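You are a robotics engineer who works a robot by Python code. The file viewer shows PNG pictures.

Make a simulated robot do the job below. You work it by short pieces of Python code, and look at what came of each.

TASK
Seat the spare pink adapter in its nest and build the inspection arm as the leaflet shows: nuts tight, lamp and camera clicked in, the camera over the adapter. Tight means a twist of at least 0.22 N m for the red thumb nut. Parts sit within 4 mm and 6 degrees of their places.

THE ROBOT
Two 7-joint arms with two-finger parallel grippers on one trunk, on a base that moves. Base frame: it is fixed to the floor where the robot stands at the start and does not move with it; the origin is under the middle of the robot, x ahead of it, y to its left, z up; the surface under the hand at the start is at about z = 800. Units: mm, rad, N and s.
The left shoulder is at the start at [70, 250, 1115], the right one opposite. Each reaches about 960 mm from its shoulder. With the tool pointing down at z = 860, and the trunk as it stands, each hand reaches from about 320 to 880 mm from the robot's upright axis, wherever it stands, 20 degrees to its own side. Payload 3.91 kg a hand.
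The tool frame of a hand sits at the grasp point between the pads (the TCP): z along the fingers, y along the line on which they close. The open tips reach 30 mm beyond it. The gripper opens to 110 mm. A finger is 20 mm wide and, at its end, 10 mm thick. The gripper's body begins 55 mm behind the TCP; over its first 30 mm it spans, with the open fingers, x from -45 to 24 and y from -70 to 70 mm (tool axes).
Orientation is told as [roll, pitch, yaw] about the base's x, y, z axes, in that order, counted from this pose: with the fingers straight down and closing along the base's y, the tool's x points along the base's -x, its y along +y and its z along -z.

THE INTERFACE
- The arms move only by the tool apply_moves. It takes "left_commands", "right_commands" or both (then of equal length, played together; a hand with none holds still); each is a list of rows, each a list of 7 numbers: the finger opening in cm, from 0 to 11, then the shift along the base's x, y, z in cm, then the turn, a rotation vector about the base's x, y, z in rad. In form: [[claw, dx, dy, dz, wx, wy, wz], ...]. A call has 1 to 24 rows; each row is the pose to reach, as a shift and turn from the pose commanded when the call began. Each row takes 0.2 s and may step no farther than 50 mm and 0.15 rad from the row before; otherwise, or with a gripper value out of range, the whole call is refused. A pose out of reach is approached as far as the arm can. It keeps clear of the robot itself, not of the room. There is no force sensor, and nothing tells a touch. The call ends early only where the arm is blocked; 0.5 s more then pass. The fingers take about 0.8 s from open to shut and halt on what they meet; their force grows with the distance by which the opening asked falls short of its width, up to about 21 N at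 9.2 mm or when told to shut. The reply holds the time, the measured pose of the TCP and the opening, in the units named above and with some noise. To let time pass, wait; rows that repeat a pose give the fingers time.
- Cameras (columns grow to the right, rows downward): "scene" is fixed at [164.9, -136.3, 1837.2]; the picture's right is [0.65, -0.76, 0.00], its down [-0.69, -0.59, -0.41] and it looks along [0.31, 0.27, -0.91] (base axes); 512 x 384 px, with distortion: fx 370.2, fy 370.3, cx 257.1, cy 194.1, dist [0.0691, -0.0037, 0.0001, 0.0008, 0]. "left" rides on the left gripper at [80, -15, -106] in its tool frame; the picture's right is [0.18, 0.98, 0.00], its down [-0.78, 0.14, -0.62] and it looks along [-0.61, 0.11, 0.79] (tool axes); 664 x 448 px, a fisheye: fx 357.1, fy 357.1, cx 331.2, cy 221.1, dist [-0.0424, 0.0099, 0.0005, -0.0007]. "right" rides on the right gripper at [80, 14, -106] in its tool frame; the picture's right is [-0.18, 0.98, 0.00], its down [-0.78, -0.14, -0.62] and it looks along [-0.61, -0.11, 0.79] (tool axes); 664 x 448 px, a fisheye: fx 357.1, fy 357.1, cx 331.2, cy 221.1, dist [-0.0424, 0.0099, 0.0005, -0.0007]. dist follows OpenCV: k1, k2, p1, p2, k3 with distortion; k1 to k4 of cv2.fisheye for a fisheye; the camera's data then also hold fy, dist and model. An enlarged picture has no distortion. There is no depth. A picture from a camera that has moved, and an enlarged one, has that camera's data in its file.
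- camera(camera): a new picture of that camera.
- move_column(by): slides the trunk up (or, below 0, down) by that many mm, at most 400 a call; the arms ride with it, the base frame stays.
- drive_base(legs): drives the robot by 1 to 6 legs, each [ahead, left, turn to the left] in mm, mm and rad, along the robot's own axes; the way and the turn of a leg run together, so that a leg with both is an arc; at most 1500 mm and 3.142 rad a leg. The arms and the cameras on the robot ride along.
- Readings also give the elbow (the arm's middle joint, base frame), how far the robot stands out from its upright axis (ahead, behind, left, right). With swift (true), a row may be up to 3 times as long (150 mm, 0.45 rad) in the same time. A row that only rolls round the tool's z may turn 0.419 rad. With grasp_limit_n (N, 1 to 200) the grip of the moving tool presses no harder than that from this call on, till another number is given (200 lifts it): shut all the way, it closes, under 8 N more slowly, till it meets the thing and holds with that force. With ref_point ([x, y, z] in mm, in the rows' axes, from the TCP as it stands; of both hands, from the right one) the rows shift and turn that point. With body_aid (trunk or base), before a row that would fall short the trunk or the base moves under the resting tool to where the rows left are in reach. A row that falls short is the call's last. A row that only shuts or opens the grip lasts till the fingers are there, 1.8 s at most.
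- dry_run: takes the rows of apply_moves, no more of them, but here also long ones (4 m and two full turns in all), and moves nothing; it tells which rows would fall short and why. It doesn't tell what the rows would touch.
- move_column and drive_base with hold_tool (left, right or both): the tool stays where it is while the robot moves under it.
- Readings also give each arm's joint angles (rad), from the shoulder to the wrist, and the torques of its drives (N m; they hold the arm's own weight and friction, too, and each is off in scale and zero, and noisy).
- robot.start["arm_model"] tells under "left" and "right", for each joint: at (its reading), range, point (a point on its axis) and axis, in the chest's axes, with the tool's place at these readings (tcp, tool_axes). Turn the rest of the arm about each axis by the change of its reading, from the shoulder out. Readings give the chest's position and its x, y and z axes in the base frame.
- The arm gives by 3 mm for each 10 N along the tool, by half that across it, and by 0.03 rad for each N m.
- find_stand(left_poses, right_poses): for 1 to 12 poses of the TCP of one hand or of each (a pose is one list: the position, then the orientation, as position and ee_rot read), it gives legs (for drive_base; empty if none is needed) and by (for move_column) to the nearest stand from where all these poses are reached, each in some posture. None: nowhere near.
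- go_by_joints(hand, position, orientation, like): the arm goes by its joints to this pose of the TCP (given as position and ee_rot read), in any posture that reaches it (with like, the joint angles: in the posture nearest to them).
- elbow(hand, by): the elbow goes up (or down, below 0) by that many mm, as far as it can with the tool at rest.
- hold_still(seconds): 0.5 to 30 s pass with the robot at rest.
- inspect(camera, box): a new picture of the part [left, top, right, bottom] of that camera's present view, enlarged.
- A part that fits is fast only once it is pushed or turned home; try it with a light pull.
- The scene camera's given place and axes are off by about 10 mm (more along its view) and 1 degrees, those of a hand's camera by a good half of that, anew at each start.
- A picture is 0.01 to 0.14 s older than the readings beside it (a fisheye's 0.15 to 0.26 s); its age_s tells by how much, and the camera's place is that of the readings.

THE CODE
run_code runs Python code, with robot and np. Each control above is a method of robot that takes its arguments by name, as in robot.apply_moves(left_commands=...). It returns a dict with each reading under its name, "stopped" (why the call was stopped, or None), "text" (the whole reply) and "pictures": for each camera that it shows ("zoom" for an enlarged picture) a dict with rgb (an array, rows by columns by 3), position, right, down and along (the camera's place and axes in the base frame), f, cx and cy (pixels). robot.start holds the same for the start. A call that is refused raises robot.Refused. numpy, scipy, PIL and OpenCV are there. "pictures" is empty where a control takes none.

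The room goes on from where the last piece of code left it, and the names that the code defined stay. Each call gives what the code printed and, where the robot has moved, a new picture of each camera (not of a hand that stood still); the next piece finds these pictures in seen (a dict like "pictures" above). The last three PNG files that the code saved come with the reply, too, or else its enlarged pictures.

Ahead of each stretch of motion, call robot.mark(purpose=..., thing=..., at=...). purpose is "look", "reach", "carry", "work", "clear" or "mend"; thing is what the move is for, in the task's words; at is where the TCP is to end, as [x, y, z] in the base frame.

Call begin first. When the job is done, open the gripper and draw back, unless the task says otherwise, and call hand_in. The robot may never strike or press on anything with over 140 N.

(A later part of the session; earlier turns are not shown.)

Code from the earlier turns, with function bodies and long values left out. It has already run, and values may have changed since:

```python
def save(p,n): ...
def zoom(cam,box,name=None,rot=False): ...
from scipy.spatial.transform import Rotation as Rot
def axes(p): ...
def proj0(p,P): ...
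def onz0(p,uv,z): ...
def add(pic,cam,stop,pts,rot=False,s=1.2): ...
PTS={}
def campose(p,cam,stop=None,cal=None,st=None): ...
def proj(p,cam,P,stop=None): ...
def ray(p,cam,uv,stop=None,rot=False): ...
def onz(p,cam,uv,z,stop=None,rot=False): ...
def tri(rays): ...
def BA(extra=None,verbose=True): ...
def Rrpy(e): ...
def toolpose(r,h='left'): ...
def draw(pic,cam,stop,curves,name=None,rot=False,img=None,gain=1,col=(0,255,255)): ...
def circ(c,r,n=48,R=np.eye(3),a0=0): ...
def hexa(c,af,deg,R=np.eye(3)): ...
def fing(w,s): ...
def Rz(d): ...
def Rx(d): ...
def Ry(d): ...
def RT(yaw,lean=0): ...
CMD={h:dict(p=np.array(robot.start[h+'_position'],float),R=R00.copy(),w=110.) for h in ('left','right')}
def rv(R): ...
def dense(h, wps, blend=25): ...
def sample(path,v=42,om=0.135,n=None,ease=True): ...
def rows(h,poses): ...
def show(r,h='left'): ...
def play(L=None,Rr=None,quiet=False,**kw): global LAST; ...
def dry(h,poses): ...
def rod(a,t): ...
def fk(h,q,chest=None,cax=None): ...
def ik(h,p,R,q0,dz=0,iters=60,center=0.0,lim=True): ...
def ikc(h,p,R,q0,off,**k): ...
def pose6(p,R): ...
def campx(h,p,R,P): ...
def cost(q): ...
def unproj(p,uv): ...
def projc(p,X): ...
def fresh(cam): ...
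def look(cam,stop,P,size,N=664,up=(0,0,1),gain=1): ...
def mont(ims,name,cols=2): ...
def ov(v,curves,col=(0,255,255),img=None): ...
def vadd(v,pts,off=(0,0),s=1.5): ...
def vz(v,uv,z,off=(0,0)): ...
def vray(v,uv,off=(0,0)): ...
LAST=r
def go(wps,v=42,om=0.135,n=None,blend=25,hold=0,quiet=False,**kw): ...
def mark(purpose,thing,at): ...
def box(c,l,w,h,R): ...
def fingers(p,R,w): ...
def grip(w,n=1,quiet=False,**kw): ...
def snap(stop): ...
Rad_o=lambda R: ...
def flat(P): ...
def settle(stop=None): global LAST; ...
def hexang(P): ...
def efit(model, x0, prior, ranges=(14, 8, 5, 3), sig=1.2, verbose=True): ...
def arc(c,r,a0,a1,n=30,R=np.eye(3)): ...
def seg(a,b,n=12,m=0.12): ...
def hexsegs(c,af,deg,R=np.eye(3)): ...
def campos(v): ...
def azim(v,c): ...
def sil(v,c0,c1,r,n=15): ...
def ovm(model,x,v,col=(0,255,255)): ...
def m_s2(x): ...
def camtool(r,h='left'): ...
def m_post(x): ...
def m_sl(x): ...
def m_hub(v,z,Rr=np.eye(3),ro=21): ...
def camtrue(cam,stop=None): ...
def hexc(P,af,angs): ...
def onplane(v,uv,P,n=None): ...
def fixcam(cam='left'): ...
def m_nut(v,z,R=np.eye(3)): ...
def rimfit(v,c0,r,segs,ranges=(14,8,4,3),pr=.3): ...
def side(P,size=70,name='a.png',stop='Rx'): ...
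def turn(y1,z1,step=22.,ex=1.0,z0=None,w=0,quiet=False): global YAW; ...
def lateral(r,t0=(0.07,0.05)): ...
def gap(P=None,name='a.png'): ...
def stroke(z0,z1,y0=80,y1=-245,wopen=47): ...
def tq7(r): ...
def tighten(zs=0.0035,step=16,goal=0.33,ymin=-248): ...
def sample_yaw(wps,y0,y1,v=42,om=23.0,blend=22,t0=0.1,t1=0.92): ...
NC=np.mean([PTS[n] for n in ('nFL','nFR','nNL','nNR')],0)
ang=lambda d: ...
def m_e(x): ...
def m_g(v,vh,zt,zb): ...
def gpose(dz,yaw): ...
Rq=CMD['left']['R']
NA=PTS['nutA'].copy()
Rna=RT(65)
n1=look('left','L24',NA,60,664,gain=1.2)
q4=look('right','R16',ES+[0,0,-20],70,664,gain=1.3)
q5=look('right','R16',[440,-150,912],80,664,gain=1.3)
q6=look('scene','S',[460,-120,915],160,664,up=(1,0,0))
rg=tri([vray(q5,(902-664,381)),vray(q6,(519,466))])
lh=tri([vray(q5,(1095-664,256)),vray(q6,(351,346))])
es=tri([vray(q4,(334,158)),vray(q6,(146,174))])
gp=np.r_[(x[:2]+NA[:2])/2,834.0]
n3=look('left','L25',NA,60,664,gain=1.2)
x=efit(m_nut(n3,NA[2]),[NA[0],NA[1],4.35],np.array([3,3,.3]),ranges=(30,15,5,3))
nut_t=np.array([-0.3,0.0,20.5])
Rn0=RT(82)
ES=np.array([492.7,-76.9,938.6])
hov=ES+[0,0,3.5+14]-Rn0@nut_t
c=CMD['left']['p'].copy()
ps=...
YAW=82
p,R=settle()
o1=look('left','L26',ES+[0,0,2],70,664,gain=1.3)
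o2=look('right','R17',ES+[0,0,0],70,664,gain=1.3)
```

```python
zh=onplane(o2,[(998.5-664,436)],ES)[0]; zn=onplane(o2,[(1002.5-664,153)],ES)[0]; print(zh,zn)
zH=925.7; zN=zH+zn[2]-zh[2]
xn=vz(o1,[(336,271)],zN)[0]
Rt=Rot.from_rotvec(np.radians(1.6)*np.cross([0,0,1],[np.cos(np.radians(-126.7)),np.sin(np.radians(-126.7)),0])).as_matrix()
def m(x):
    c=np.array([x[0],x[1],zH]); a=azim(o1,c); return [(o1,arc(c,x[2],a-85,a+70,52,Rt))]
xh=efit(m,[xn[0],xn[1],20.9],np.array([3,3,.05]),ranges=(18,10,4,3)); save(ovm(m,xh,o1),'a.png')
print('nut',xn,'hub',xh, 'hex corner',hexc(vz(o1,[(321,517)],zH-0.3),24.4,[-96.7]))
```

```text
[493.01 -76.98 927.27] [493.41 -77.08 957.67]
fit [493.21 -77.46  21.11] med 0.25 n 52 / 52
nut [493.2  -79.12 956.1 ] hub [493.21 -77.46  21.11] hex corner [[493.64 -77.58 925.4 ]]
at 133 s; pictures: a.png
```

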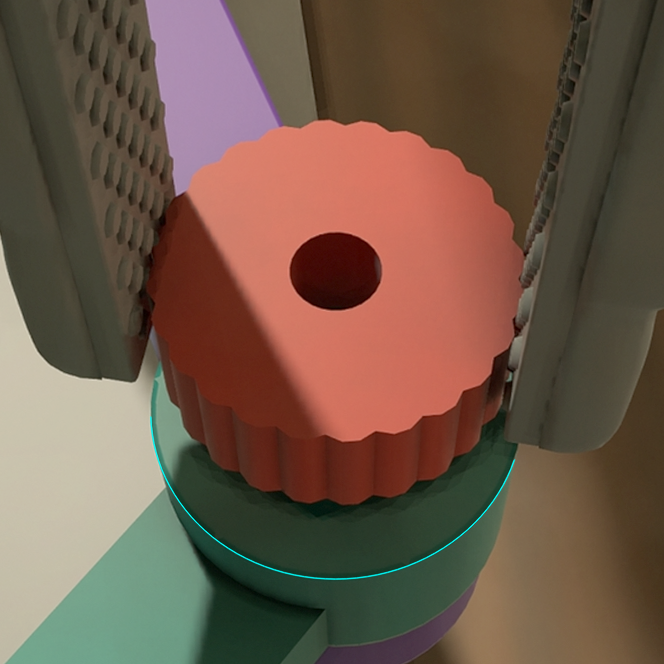

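```python
c=CMD['left']['p'].copy()
mark('work','second red thumb nut',c+[0,1.4,-13])
r=play(L=[(c+[0,1.4,-1],Rn0,0),(c+[0,1.4,-2.2],Rn0,0)])
p,R=settle()
o1=look('left','L27',ES+[0,0,2],70,664,gain=1.3); o2=look('right','R18',ES+[0,0,0],70,664,gain=1.3)
xh=efit(m,[493.2,-77.4,21.1],np.array([3,3,.05]),ranges=(18,10,4,3))
xn=efit(m_nut(o1,zN-2.2),[493.2,-77.6,4.37],np.array([3,3,.1]),ranges=(25,12,5,3))
mont([ov(o1,[c for w,c in m(xh)+m_nut(o1,zN-2.2)(xn)]),o2],'a.png')
```

```text
left t 134.5 pos [491.9 -77.9 975.4] rot [-0.06  0.   81.65] w 35.0 err [-0.76 -2.1   1.  ] [-0.01 -0.06 -0.35] stopped None
   q [1.712, -0.023, -1.593, 1.328, 1.71, -1.578, 2.775] tq [25.88, 2.37, 9.24, -1.36, 0.09, 0.02, 0.09] elbow [387.4, 283.9, 1162.0]
fit [492.66 -76.79  21.19] med 0.25 n 52 / 52
fit [492.52 -76.34   4.43] med 0.23 n 60 / 60
at 135 s; pictures: scene, a.png
```

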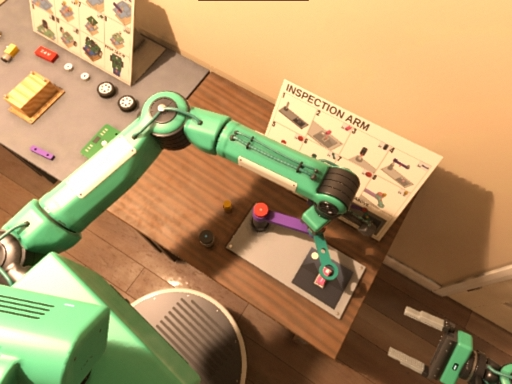

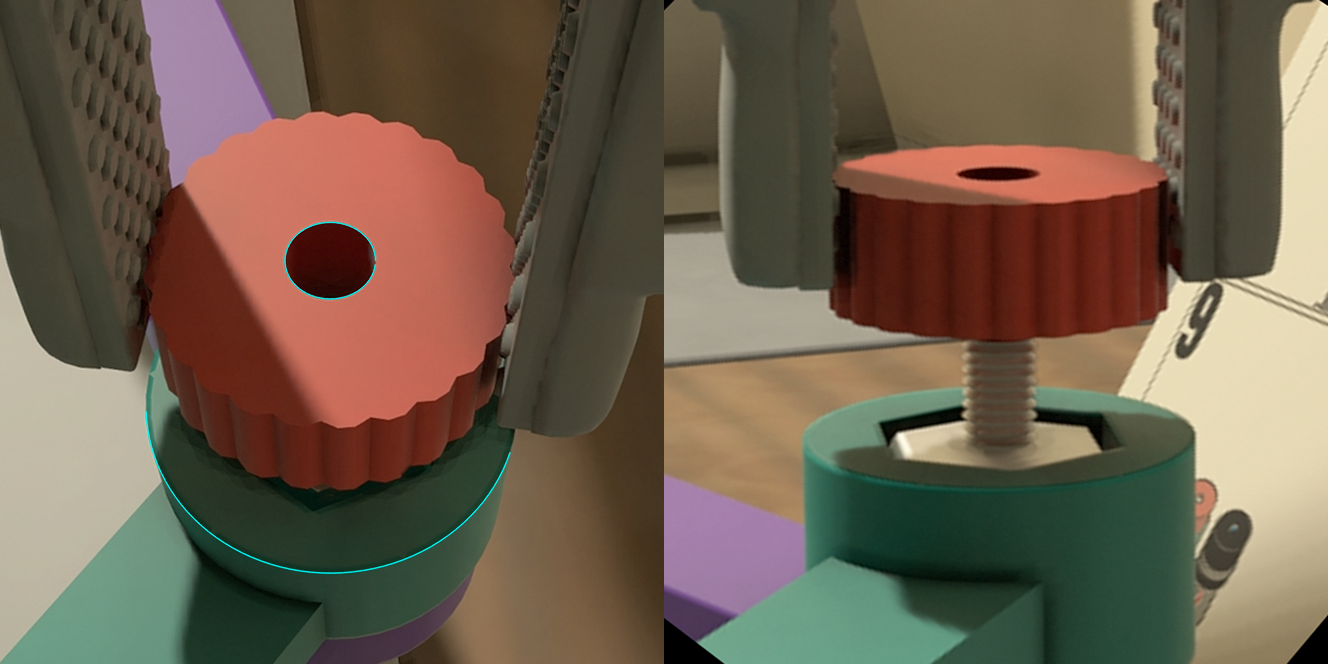

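```python
c=CMD['left']['p'].copy()+[0.1,0,0]
r=play(L=[(c+[0,0,-d],Rn0,0) for d in (2.5,5,8,11.2)]); print(lateral(r))
dz=975.4-r['left_position'][2]; print('went down',dz)
if dz>7.5:
    AX=(CMD['left']['p']+Rn0@np.array([-0.3,0,0]))[:2]; z=CMD['left']['p'][2]
    r=turn(-245,z-0.8,step=23.9,ex=-0.3,z0=z+0.3); print(lateral(r))
p,R=settle(); o2=side(ES+[0,0,-6],60)
```

```text
left t 136.2 pos [492.6 -76.5 963.9] rot [ 0.06  0.   81.7 ] w 35.0 err [-0.16 -0.7   0.7 ] [ 0.01  0.06 -0.3 ] stopped None
   q [1.696, -0.021, -1.6, 1.328, 1.7, -1.567, 2.772] tq [25.28, 2.83, 8.17, -2.72, -0.58, -0.08, -0.01] elbow [386.6, 281.2, 1154.4]
[2.81 1.26]
went down 11.5
left t 139.4 pos [492.8 -77.3 962.7] rot [  0.06   0.23 115.05] w 34.9 err [-0.13 -1.53  0.3 ] [-0.23 -0.05  0.05] stopped None
   q [1.616, -0.021, -1.492, 1.332, 1.595, -1.651, -2.92] tq [24.81, 3.38, 8.07, -0.91, -0.34, -0.54, 0.12] elbow [392.8, 281.1, 1123.1]
[1.28 3.09]
at 140 s; pictures: scene, left, a.png
```

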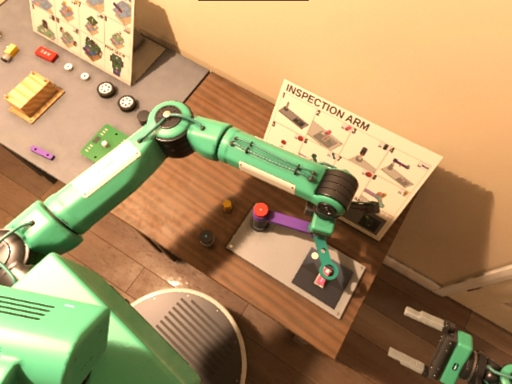

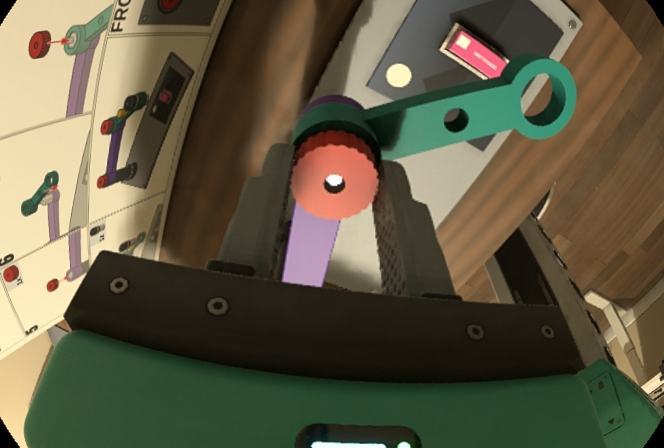

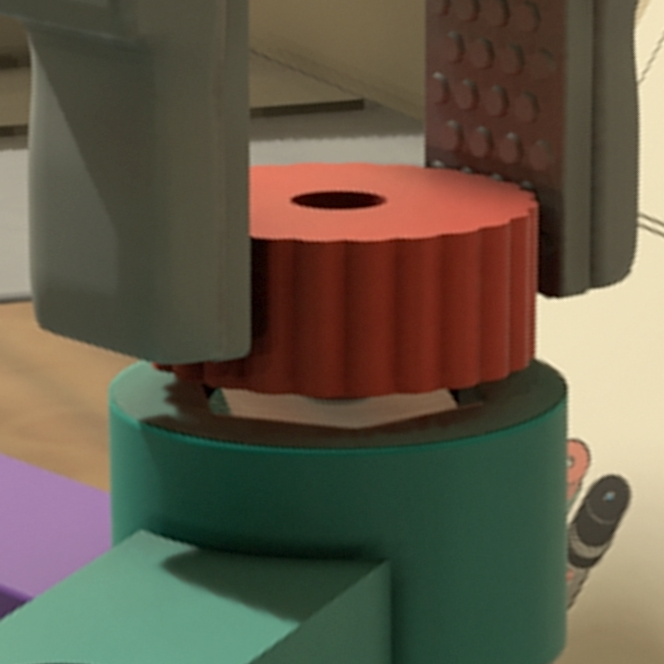

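```python
AX=AX+[-0.3,-0.3]
z=CMD['left']['p'][2]; print(z)
r=stroke(z+0.6,z-0.7,y0=84,y1=-244)
r=stroke(z-0.5,z-1.8,y0=84,y1=-244)
p,R=settle(); o2=side(ES+[0,0,-8],50)
```

```text
962.4
left t 145.0 pos [493.7 -76.4 962.4] rot [ 0.06  0.   83.94] w 34.5 err [ 1.2 -0.6 -0.6] [ 0.01  0.06 -0.06] stopped None
   q [1.696, -0.019, -1.607, 1.332, 1.7, -1.562, 2.81] tq [26.91, 0.85, 9.27, -2.2, -0.12, 0.2, 0.01] elbow [388.0, 281.5, 1155.0]
  side [ 1.02 -0.48]
left t 148.2 pos [491.3 -74.9 961.4] rot [  0.23   0.   115.62] w 34.4 err [-1.2  0.9 -0.3] [-0.1   0.21 -0.38] stopped None
   q [1.618, -0.019, -1.499, 1.332, 1.6, -1.646, -2.909] tq [26.67, 2.88, 8.78, -1.71, -0.74, -0.2, -0.01] elbow [390.0, 287.2, 1121.4]
  side [3.44 1.95]
left t 152.7 pos [491.8 -76.9 960.6] rot [ 0.17 -0.29 83.94] w 34.1 err [-0.7 -1.1 -1.3] [ 0.3   0.14 -0.06] stopped None
   q [1.691, -0.019, -1.599, 1.332, 1.693, -1.573, 2.813] tq [26.56, 2.39, 9.19, -0.51, 0.15, -0.2, 0.05] elbow [389.4, 284.3, 1151.1]
  side [-0.62  1.05]
left t 156.0 pos [492.4 -75.  960.7] rot [  0.    -0.23 115.97] w 34.5 err [-0.1  0.8  0.1] [ 0.21  0.1  -0.03] stopped None
   q [1.621, -0.023, -1.503, 1.332, 1.602, -1.649, -2.904] tq [27.88, 1.1, 10.11, -1.32, -0.36, 0.26, 0.08] elbow [391.1, 279.4, 1122.2]
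  side [ 2.17 -0.53]
at 156 s; pictures: scene, left, a.png
```

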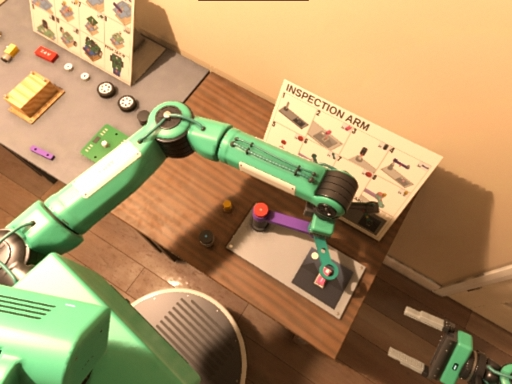

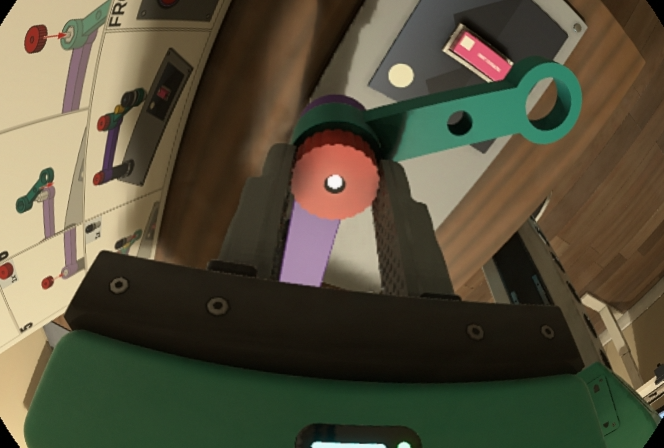

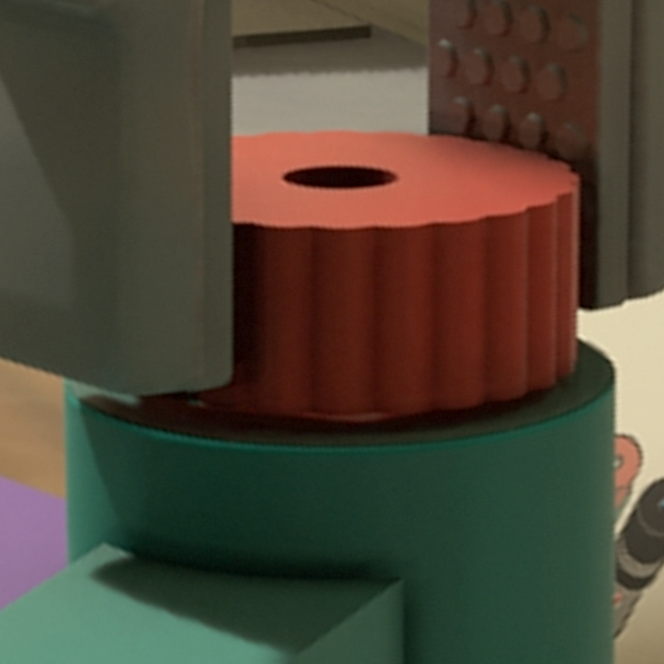

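```python
z=CMD['left']['p'][2]
r=stroke(z+0.4,z-0.8,y0=84,y1=-244); print(tq7(r))
p,R=settle(); print(tq7(LAST)); o2=side(ES+[0,0,-8],50)
```

```text
left t 160.8 pos [492.5 -75.9 960.7] rot [ 0.23 -0.11 84.05] w 34.1 err [ 0.  -0.1 -0.3] [0.14 0.22 0.05] stopped None
   q [1.686, -0.021, -1.592, 1.33, 1.688, -1.574, 2.815] tq [26.39, 1.67, 9.19, -1.11, 0.0, 0.14, -0.03] elbow [388.1, 279.5, 1149.5]
  side [ 0.41 -0.34]
left t 164.0 pos [493.3 -76.8 959.5] rot [  0.11  -0.06 116.25] w 34.1 err [ 0.8 -1.  -0.3] [0.   0.13 0.25] stopped None
   q [1.609, -0.021, -1.503, 1.332, 1.593, -1.642, -2.902] tq [27.0, 1.07, 9.67, -1.54, -0.17, 0.1, 0.05] elbow [391.4, 280.3, 1122.6]
  side [1.14 0.01]
-0.009999999999999995
0.010000000000000009
at 165 s; pictures: scene, a.png
```

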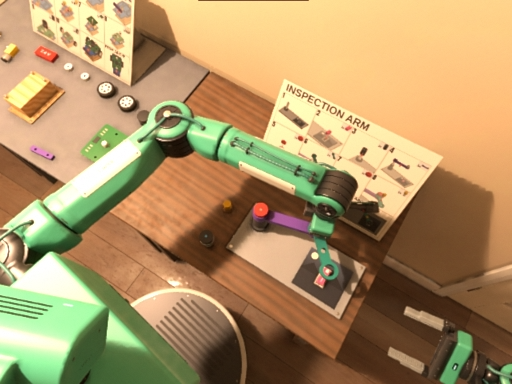

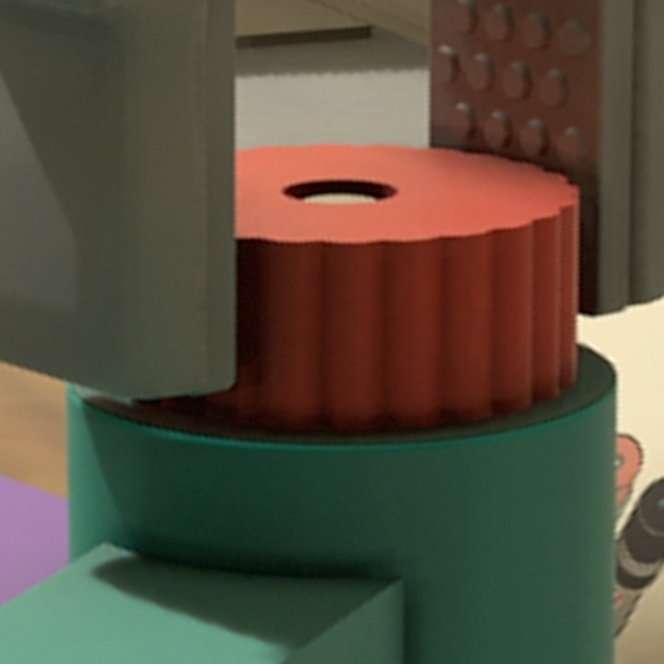

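```python
z=CMD['left']['p'][2]
r=stroke(z+0.6,z+0.3,y0=40,y1=-7.8); print(tq7(r))
r=tighten(step=20,goal=0.36)
p,R=settle(); print(tq7(LAST)); o2=side(ES+[0,0,-8],50)
q5=look('right','R19',[440,-150,912],80,664,gain=1.3); save(q5,'b.png')
```

```text
left t 168.5 pos [492.4 -76.2 960.1] rot [ 0.23  0.06 40.28] w 35.1 err [-0.1 -0.4 -0.3] [0.14 0.19 0.28] stopped None
   q [1.67, -0.019, -1.571, 1.333, 1.665, -1.592, 2.054] tq [26.27, 2.31, 8.68, -0.44, 0.42, -0.67, 0.1] elbow [389.9, 282.6, 1141.8]
  side [-2.32  2.92]
left t 169.4 pos [492.4 -76.5 960. ] rot [ 0.06 -0.11 -7.91] w 35.1 err [-0.1 -0.7 -0.1] [ 0.04 -0.12 -0.11] stopped None
   q [1.663, -0.019, -1.562, 1.333, 1.655, -1.597, 1.216] tq [25.81, 1.5, 8.92, -0.29, 0.28, -0.5, -0.04] elbow [388.2, 282.2, 1140.7]
  side [-1.51  2.29]
-0.1
-28 tq -0.1 yaw err 0.07 z 959.9 w 35.1 None
-48 tq 0.01 yaw err 0.13 z 959.9 w 35.1 None
-68 tq -0.03 yaw err -0.1 z 959.8 w 35.1 None
-88 tq -0.12 yaw err 0.14 z 959.7 w 35.1 None
-108 tq -0.19 yaw err 0.08 z 959.6 w 34.4 None
-114 tq -0.29 yaw err 0.7 z 959.6 w 34.3 None
-120 tq -0.36 yaw err 0.8 z 959.6 w 34.3 None
-0.38
at 174 s; pictures: scene, left, a.png, b.png
```

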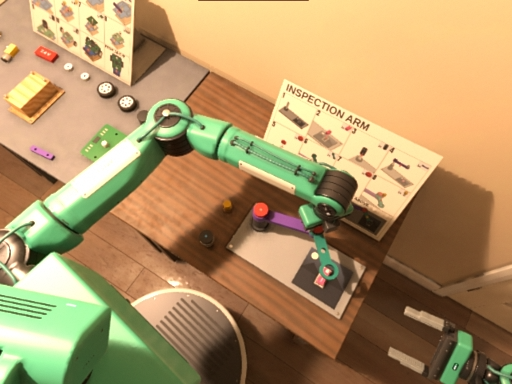

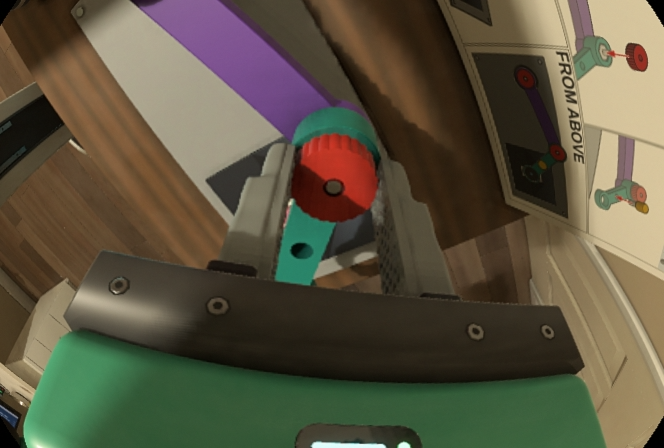

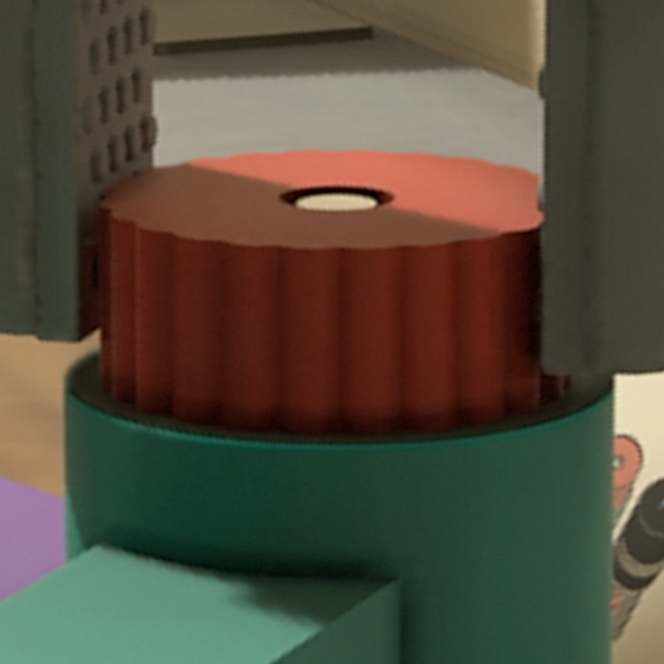

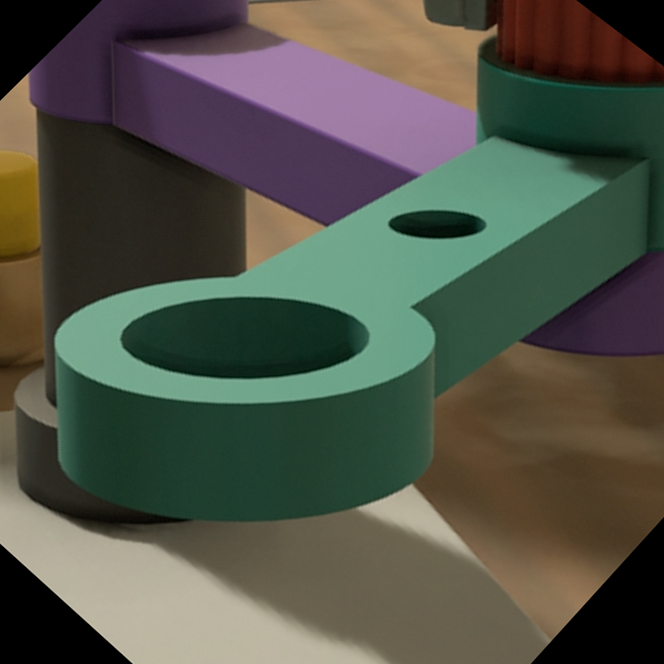

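```python
r=turn(YAW-4,CMD['left']['p'][2],ex=0); print(tq7(r))
c=CMD['left']['p'].copy(); LP=PTS['lamp'].copy(); print(LP,YAW)
mark('clear','second red thumb nut',c+[0,0,30])
r=play(L=[(c,CMD['left']['R'],48)],quiet=True)
p,R=settle()
l1=look('right','R20',LP+[0,0,-20],60,664,gain=1.3); save(l1,'a.png')
l2=look('right','R20',PTS['camdot']+[0,0,-30],80,664,gain=1.3); save(l2,'b.png')
```

```text
left t 174.4 pos [493.9 -76.3 959.6] rot [  -0.11    0.17 -123.13] w 34.0 err [ 1.4  -0.5  -0.11] [0.21 0.   0.67] stopped None
   q [1.639, -0.019, -1.527, 1.335, 1.621, -1.628, -0.794] tq [25.36, -1.1, 9.26, 0.79, 0.64, -0.3, -0.47] elbow [388.2, 282.3, 1130.9]
-0.53
[407.66 163.08 844.05] -123.8
at 176 s; pictures: scene, left, a.png, b.png
```

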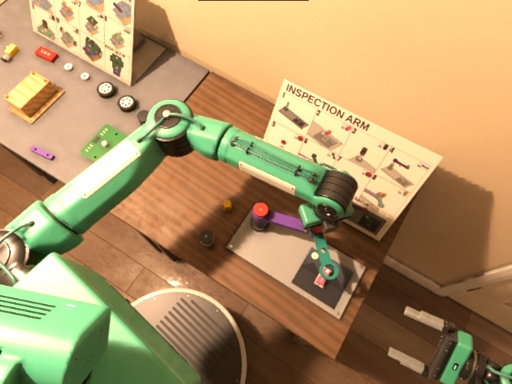

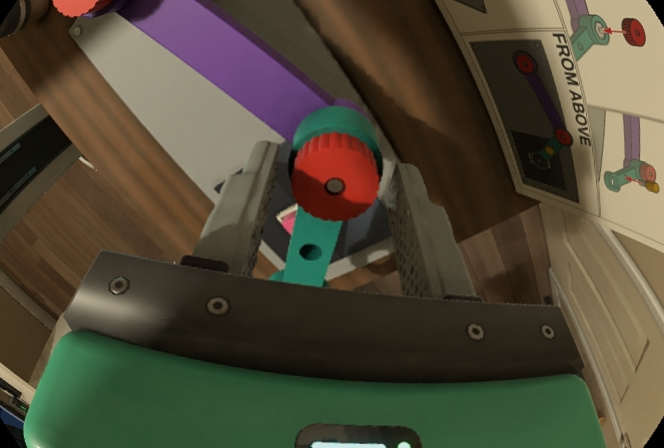

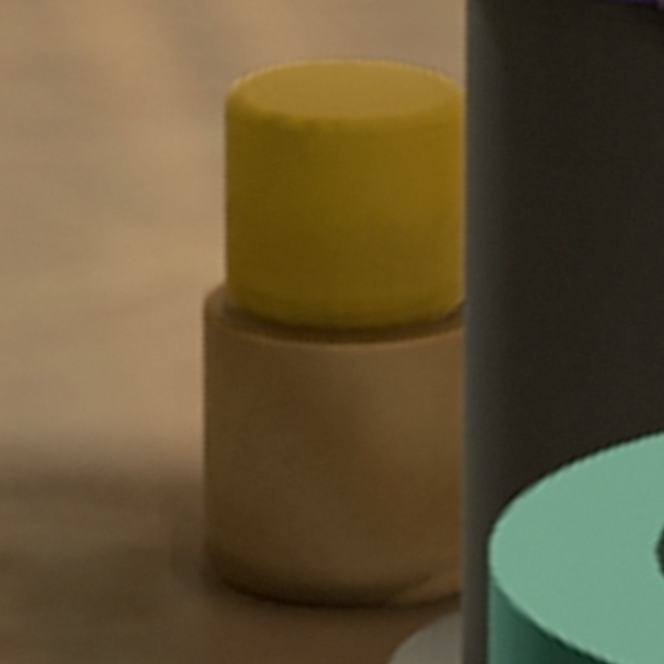

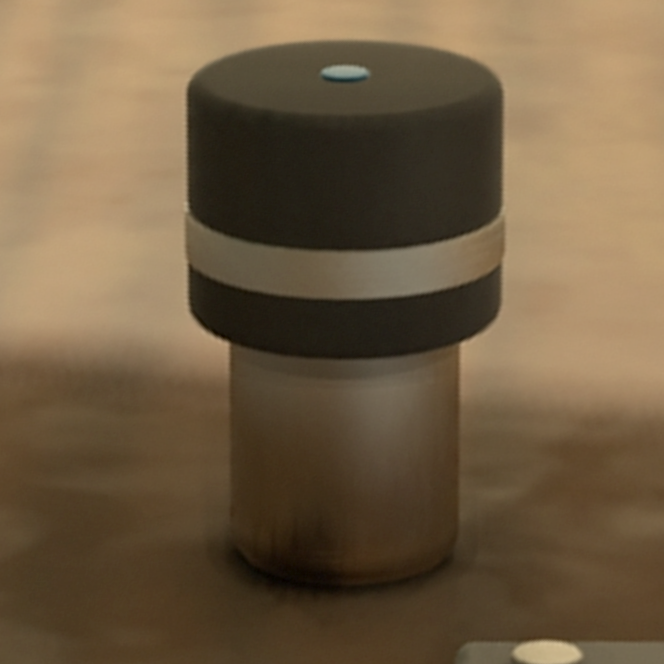

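```python
c=CMD['left']['p'].copy(); Rq=CMD['left']['R']; Rl=RT(-90)
gp=np.array([LP[0],LP[1],857.5]); hov=gp+[0,0,30]
ps=sample(dense('left',[(c+[0,0,32],Rq,48),([420,130,985],RT(-95),42),(hov+[0,0,40],Rl,40),(hov,Rl,40)],18),v=42)
print(np.array([q[0] for q in ps]))
mark('reach','yellow lamp',gp)
r=play(L=ps); YAW=-90
p,R=settle(); fresh('scene')
l3=look('left','L28',LP,50,664,gain=1.2)
def m_top(v,z,r,a0=100,a1=260):
    def m(x):
        c=np.array([x[0],x[1],z]); a=azim(v,c); return [(v,arc(c,x[2],a+a0,a+a1,40))]+[(v,q) for q in sil(v,c-[0,0,3],c-[0,0,16],x[3])]
    return m
ml=m_top(l3,LP[2],11); x=efit(ml,[LP[0],LP[1],10.6,11],np.array([3,3,.1,.2]),ranges=(25,12,5,3)); save(ovm(ml,x,l3),'a.png'); print(LP,fixcam())
q5=look('right','R21',[440,-150,915],80,664,gain=1.3); q4=look('right','R21',ES+[0,0,-5],70,664,gain=1.3); mont([q5,q4],'b.png')
q6=look('scene','S',[460,-120,915],160,664,up=(1,0,0)); save(q6,'c.png')
```

```text
[[492.32 -75.3  978.93]
 [481.56 -44.74 990.7 ]
 [468.76  -8.42 989.51]
 [455.97  27.9  988.33]
 [443.17  64.23 987.14]
 [430.37 100.55 985.96]
 [418.36 134.34 975.78]
 [411.08 153.9  943.46]
 [407.66 163.08 906.76]
 [407.66 163.08 887.5 ]]
left t 178.2 pos [409.  161.7 888.9] rot [ -0.11   0.11 -89.95] w 40.4 err [ 1.34 -1.38  1.4 ] [0.11 0.11 0.05] stopped None
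   q [1.518, 0.616, -1.58, 2.03, 1.513, -1.557, -0.159] tq [22.74, 0.65, 8.72, 0.3, 0.17, -0.11, -0.01] elbow [328.7, 525.2, 1087.9]
fit [408.58 163.31  10.85  10.95] med 0.24 n 70 / 70
[407.66 163.08 844.05] [-1.15 -1.42 -0.41]
at 179 s; pictures: scene, left, a.png, b.png, c.png
```

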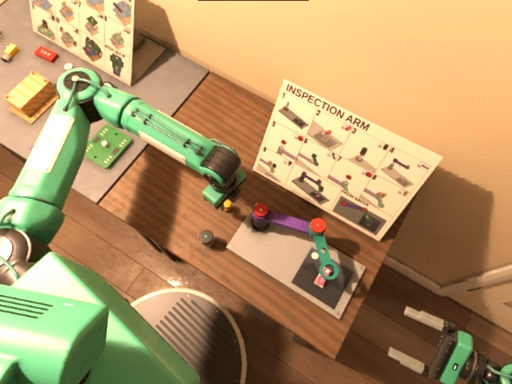

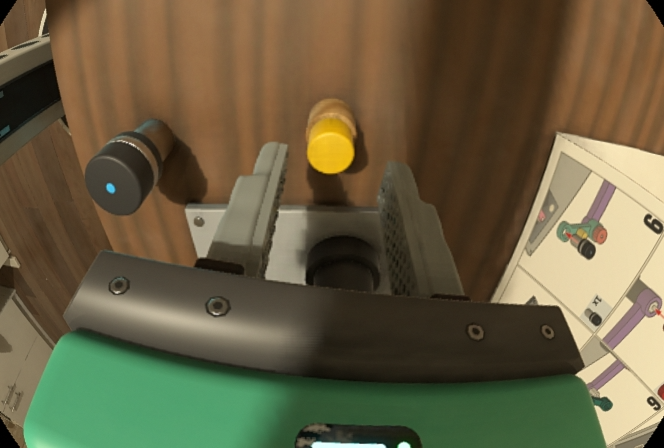

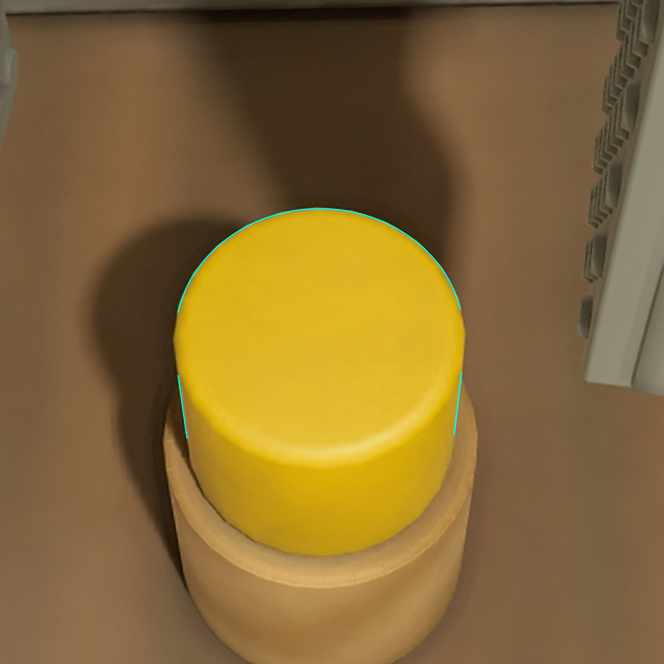

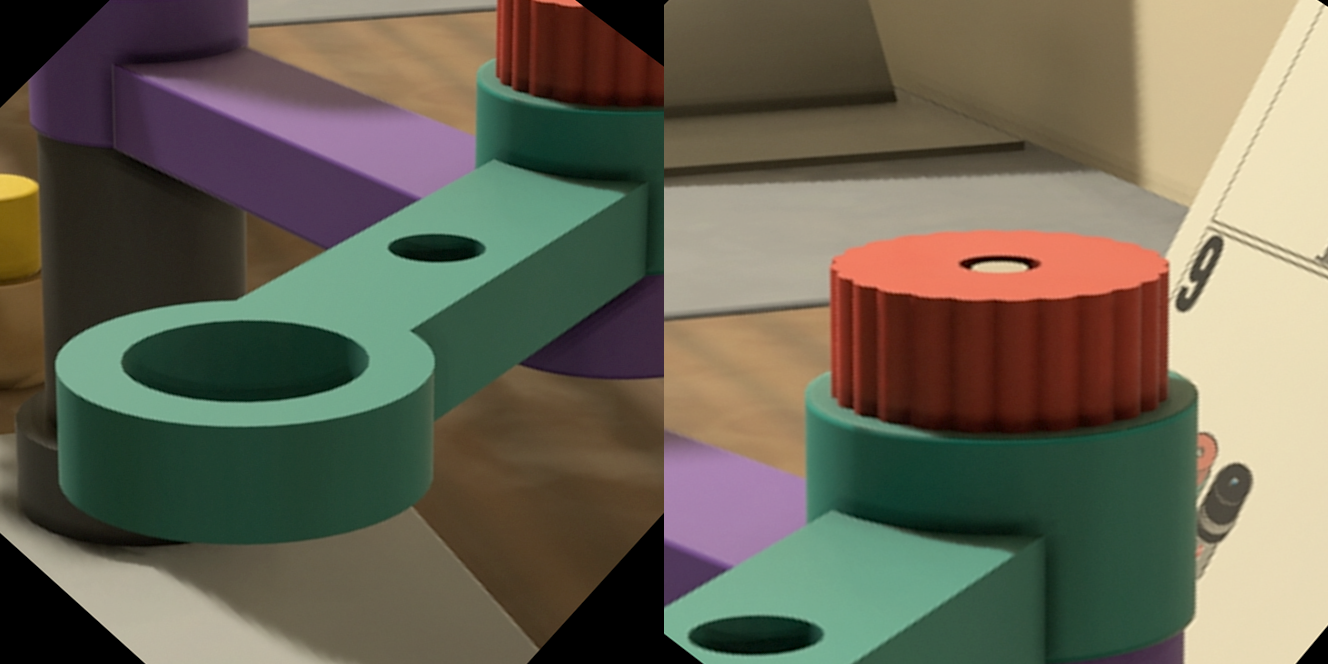

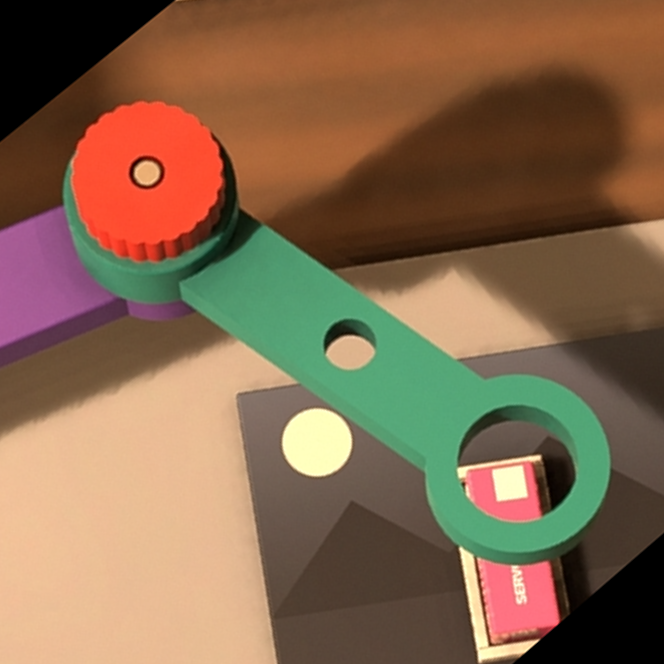

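```python
rg=tri([vray(q5,(245.5,360.5)),vray(q6,(518,462.5))]); lh=tri([vray(q5,(437,248)),vray(q6,(350,344))]); es=tri([vray(q4,(1000-664,267)),vray(q6,(146.5,173.5))])
print('ring',rg,'lamp hole',lh,'stud',es,ang(rg-es),'nest',NC)
gp=np.array([408.0,163.2,857.2])
mark('reach','yellow lamp',gp)
r=play(L=sample(dense('left',[(gp,Rl,34)]),v=18)+[(gp,Rl,0)])
mark('carry','yellow lamp',gp+[0,0,36])
r=play(L=[(gp+[0,0,d],Rl,0) for d in (5,14,25,36)])
p,R=settle()
l3=look('left','L29',LP+[0,0,36-10],50,664,gain=1.2); l1=look('right','R22',LP+[0,0,0],100,664,gain=1.3); mont([l3,l1],'a.png')
```

```text
ring [ 427.18 -164.41  916.72] lamp hole [ 456.94 -124.54  916.83] stud [492.5  -76.76 940.28] -126.69240052323381 nest [ 429.58 -164.84  815.35]
left t 180.1 pos [407.2 163.2 857.8] rot [ -0.06   0.06 -89.95] w 20.7 err [-0.8  0.   0.6] [0.06 0.06 0.05] stopped None
   q [1.475, 0.62, -1.62, 2.026, 1.452, -1.508, -0.161] tq [22.14, 0.72, 9.03, 0.2, 0.03, -0.03, 0.01] elbow [326.9, 527.0, 1076.0]
left t 181.3 pos [407.3 163.3 893. ] rot [  0.    -0.06 -90.01] w 20.7 err [-0.7  0.1 -0.2] [-0.06  0.   -0.01] stopped None
   q [1.522, 0.627, -1.576, 2.044, 1.517, -1.555, -0.155] tq [21.86, 0.66, 8.8, -0.18, 0.16, -0.07, 0.0] elbow [329.3, 526.2, 1087.7]
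at 182 s; pictures: scene, left, a.png
```

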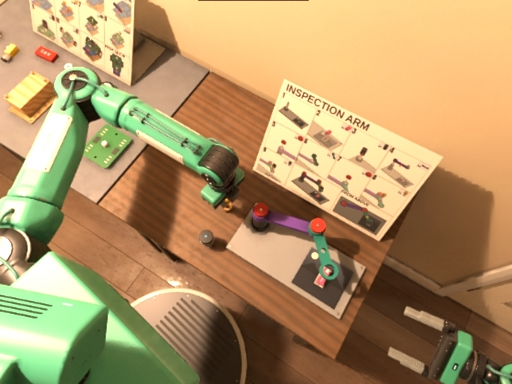

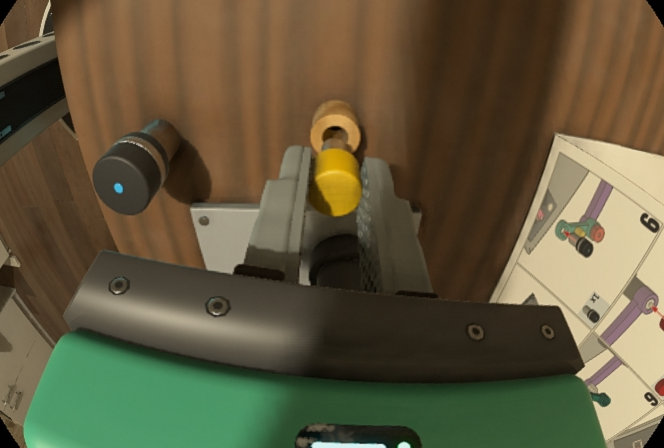

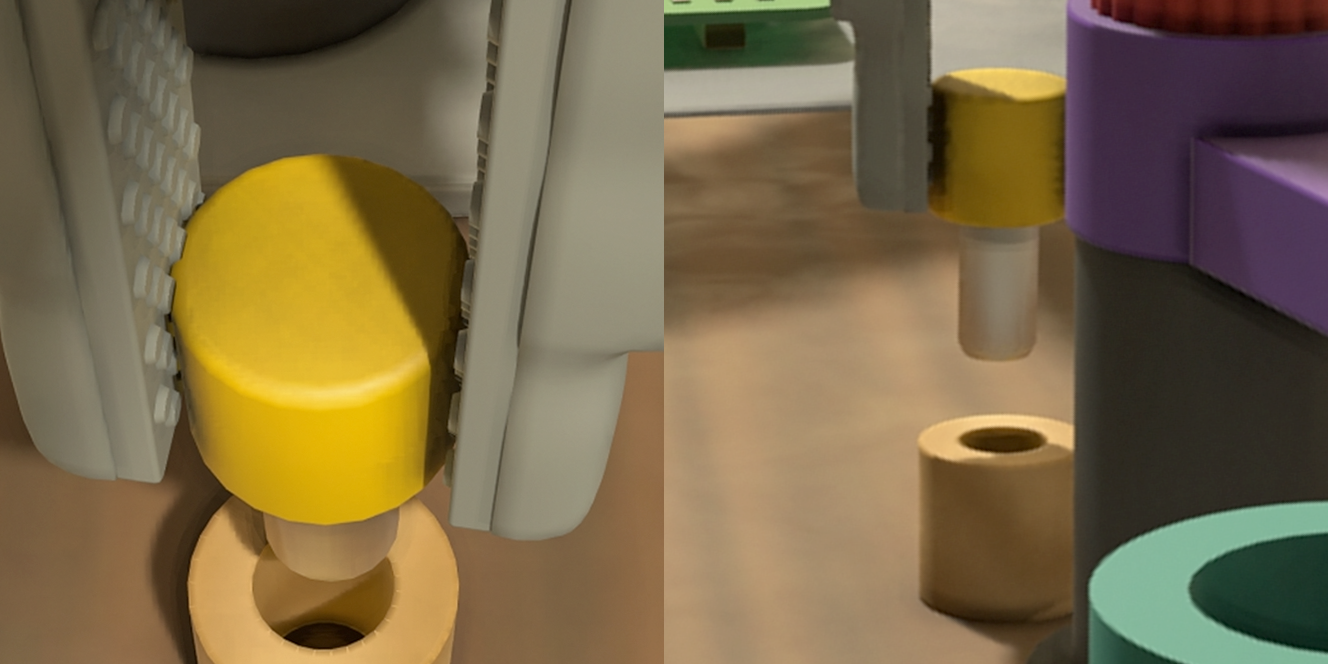

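```python
LH=np.array([457.0,-124.8,915.8]); Rl2=RT(-126.5)
hov=LH+[0,0,3.5+55]; c=CMD['left']['p'].copy()
ps=sample(dense('left',[(c+[0,0,75],Rl,0),([420,85,1005],RT(-98),0),(hov+[-2,12,26],Rl2,0)],22),v=40)+[(hov+[0,0,13],Rl2,0),(hov,Rl2,0)]
print(np.array([q[0] for q in ps]))
mark('carry','yellow lamp',hov)
r=play(L=ps); YAW=-126.5
p,R=settle()
o1=look('left','L30',LH+[0,0,12],56,664,gain=1.3); o2=look('right','R23',LH+[0,0,18],60,664,gain=1.3); mont([o1,o2],'a.png'); print(camtool(LAST))
```

```text
[[ 408.    163.2   913.08]
 [ 408.08  162.65  952.8 ]
 [ 411.99  137.2   980.43]
 [ 417.47  101.54  997.12]
 [ 423.84   63.3  1004.48]
 [ 430.76   24.17 1003.55]
 [ 437.69  -14.97 1002.62]
 [ 444.61  -54.1  1001.69]
 [ 451.54  -93.23 1000.76]
 [ 455.   -112.8  1000.3 ]
 [ 457.   -124.8   987.3 ]
 [ 457.   -124.8   974.3 ]]
left t 184.6 pos [ 457.3 -124.1  973.4] rot [  -0.06    0.11 -126.62] w 20.7 err [ 0.3  0.7 -0.9] [ 0.13 -0.02 -0.12] stopped None
   q [1.648, -0.122, -1.51, 1.314, 1.627, -1.637, -0.771] tq [25.83, 1.1, 9.39, -0.87, 0.15, -0.11, 0.03] elbow [384.7, 243.6, 1138.6]
(array([  80.94,  -14.18, -105.04]), array([-0.07, -0.06, -0.05]))
at 185 s; pictures: scene, left, a.png
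```

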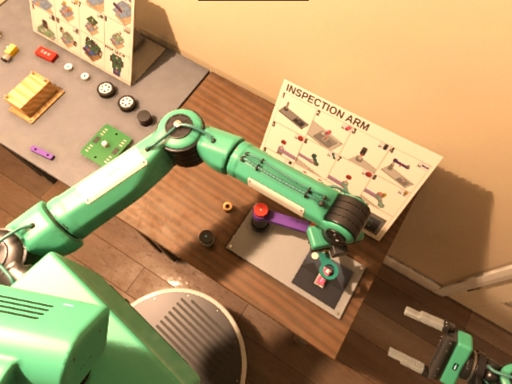

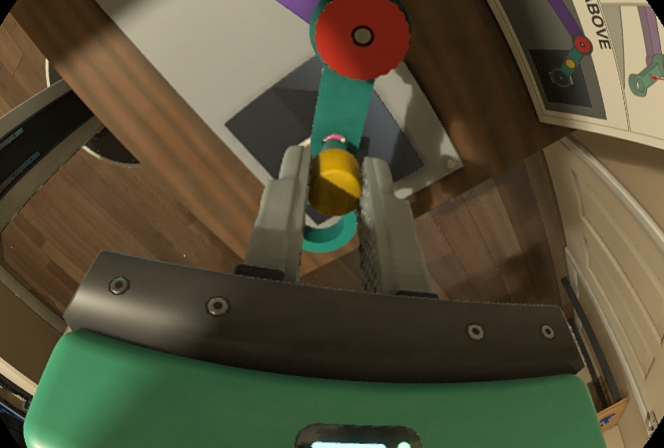

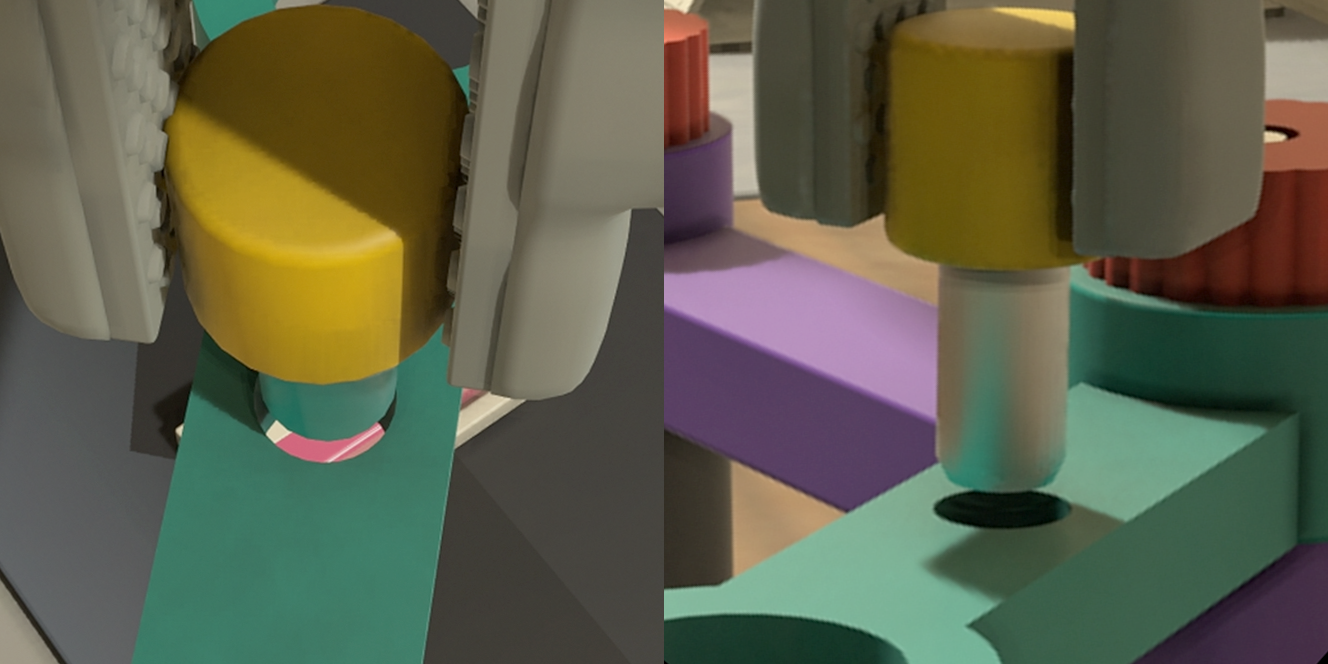

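```python
def m_h(x):
    c=np.array(x[:3]); a=azim(o1,c); b=azim(o2,c)
    return [(o1,arc(c,x[3],a-85,a+85,40)),(o2,arc(c,x[3],b-140,b+140,50))]
h0=tri([vray(o1,(325,398)),vray(o2,(1003-664,509))]); print(h0)
xh=efit(m_h,np.r_[h0,6.2],np.array([3,3,3,.1]),ranges=(8,5,3))
def m_l(x):
    c=np.array(x[:3]); Rr=Rot.from_rotvec([x[3]/22,x[4]/22,0]).as_matrix(); up=Rr[:,2]; a=azim(o1,c); b=azim(o2,c)
    return [(o1,arc(c+up*0.3,10.9,a-55,a+55,30,Rr)),(o2,arc(c+up*0.3,10.9,b-70,b+15,25,Rr)),(o1,arc(c+up*19.5,10.75,a+115,a+245,30,Rr)),(o2,arc(c+up*20,10.2,b+160,b+240,20,Rr))]+[(o2,q) for q in sil(o2,c-up*3,c-up*18,x[5])]+[(o1,q) for q in sil(o1,c-up*15,c-up*20,x[5],6)]
l0=tri([vray(o1,(318,133)),vray(o2,(1008-664,35))]); print(l0)
xl=efit(m_l,[h0[0],h0[1],l0[2]-20,0,0,5.9],np.array([3,3,3,.15,.15,.1]),ranges=(14,8,5,3))
print('tip',xl[:2]+[-xl[4],xl[3]],'hole',xh)
mont([ov(v,[c for w,c in m_h(xh)+m_l(xl) if w is v]) for v in (o1,o2)],'a.png')
```

```text
[ 457.87 -124.26  916.82]
fit [ 457.87 -124.32  916.97    6.35] med 0.31 n 90 / 90
[ 458.51 -123.6   960.68]
fit [ 457.89 -124.85  940.54   -0.26    0.7     5.94] med 0.38 n 122 / 147
tip [ 457.19 -125.11] hole [ 457.87 -124.32  916.97    6.35]
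at 185 s; pictures: a.png
```

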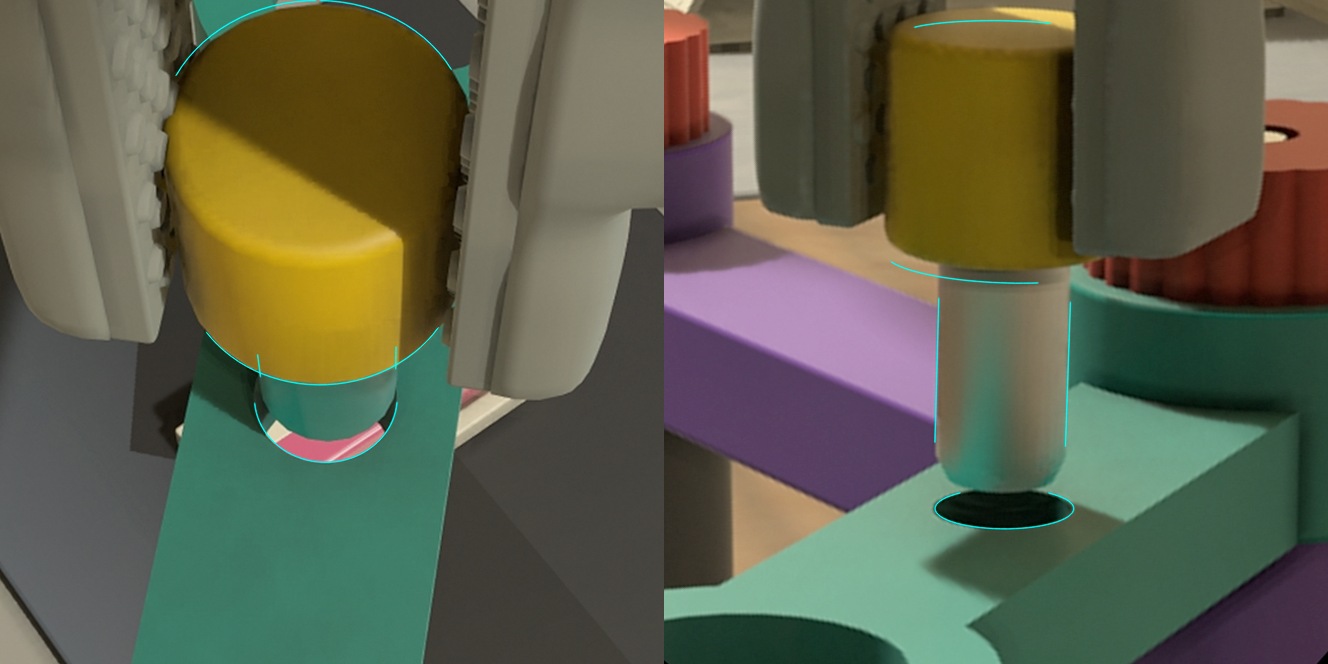

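```python
xl=efit(m_l,[458.2,-124.2,941.9,0,0.2,5.9],np.array([3,3,3,.15,.15,.1]),ranges=(7,5,3))
print('tip',xl[:2]+[-xl[4],xl[3]],'hole',xh)
mont([ov(v,[c for w,c in m_h(xh)+m_l(xl) if w is v]) for v in (o1,o2)],'a.png')
```

```text
fit [ 458.05 -124.39  941.61   -0.22    0.75    5.95] med 0.28 n 120 / 147
tip [ 457.3 -124.6] hole [ 457.87 -124.32  916.97    6.35]
at 185 s; pictures: a.png
```

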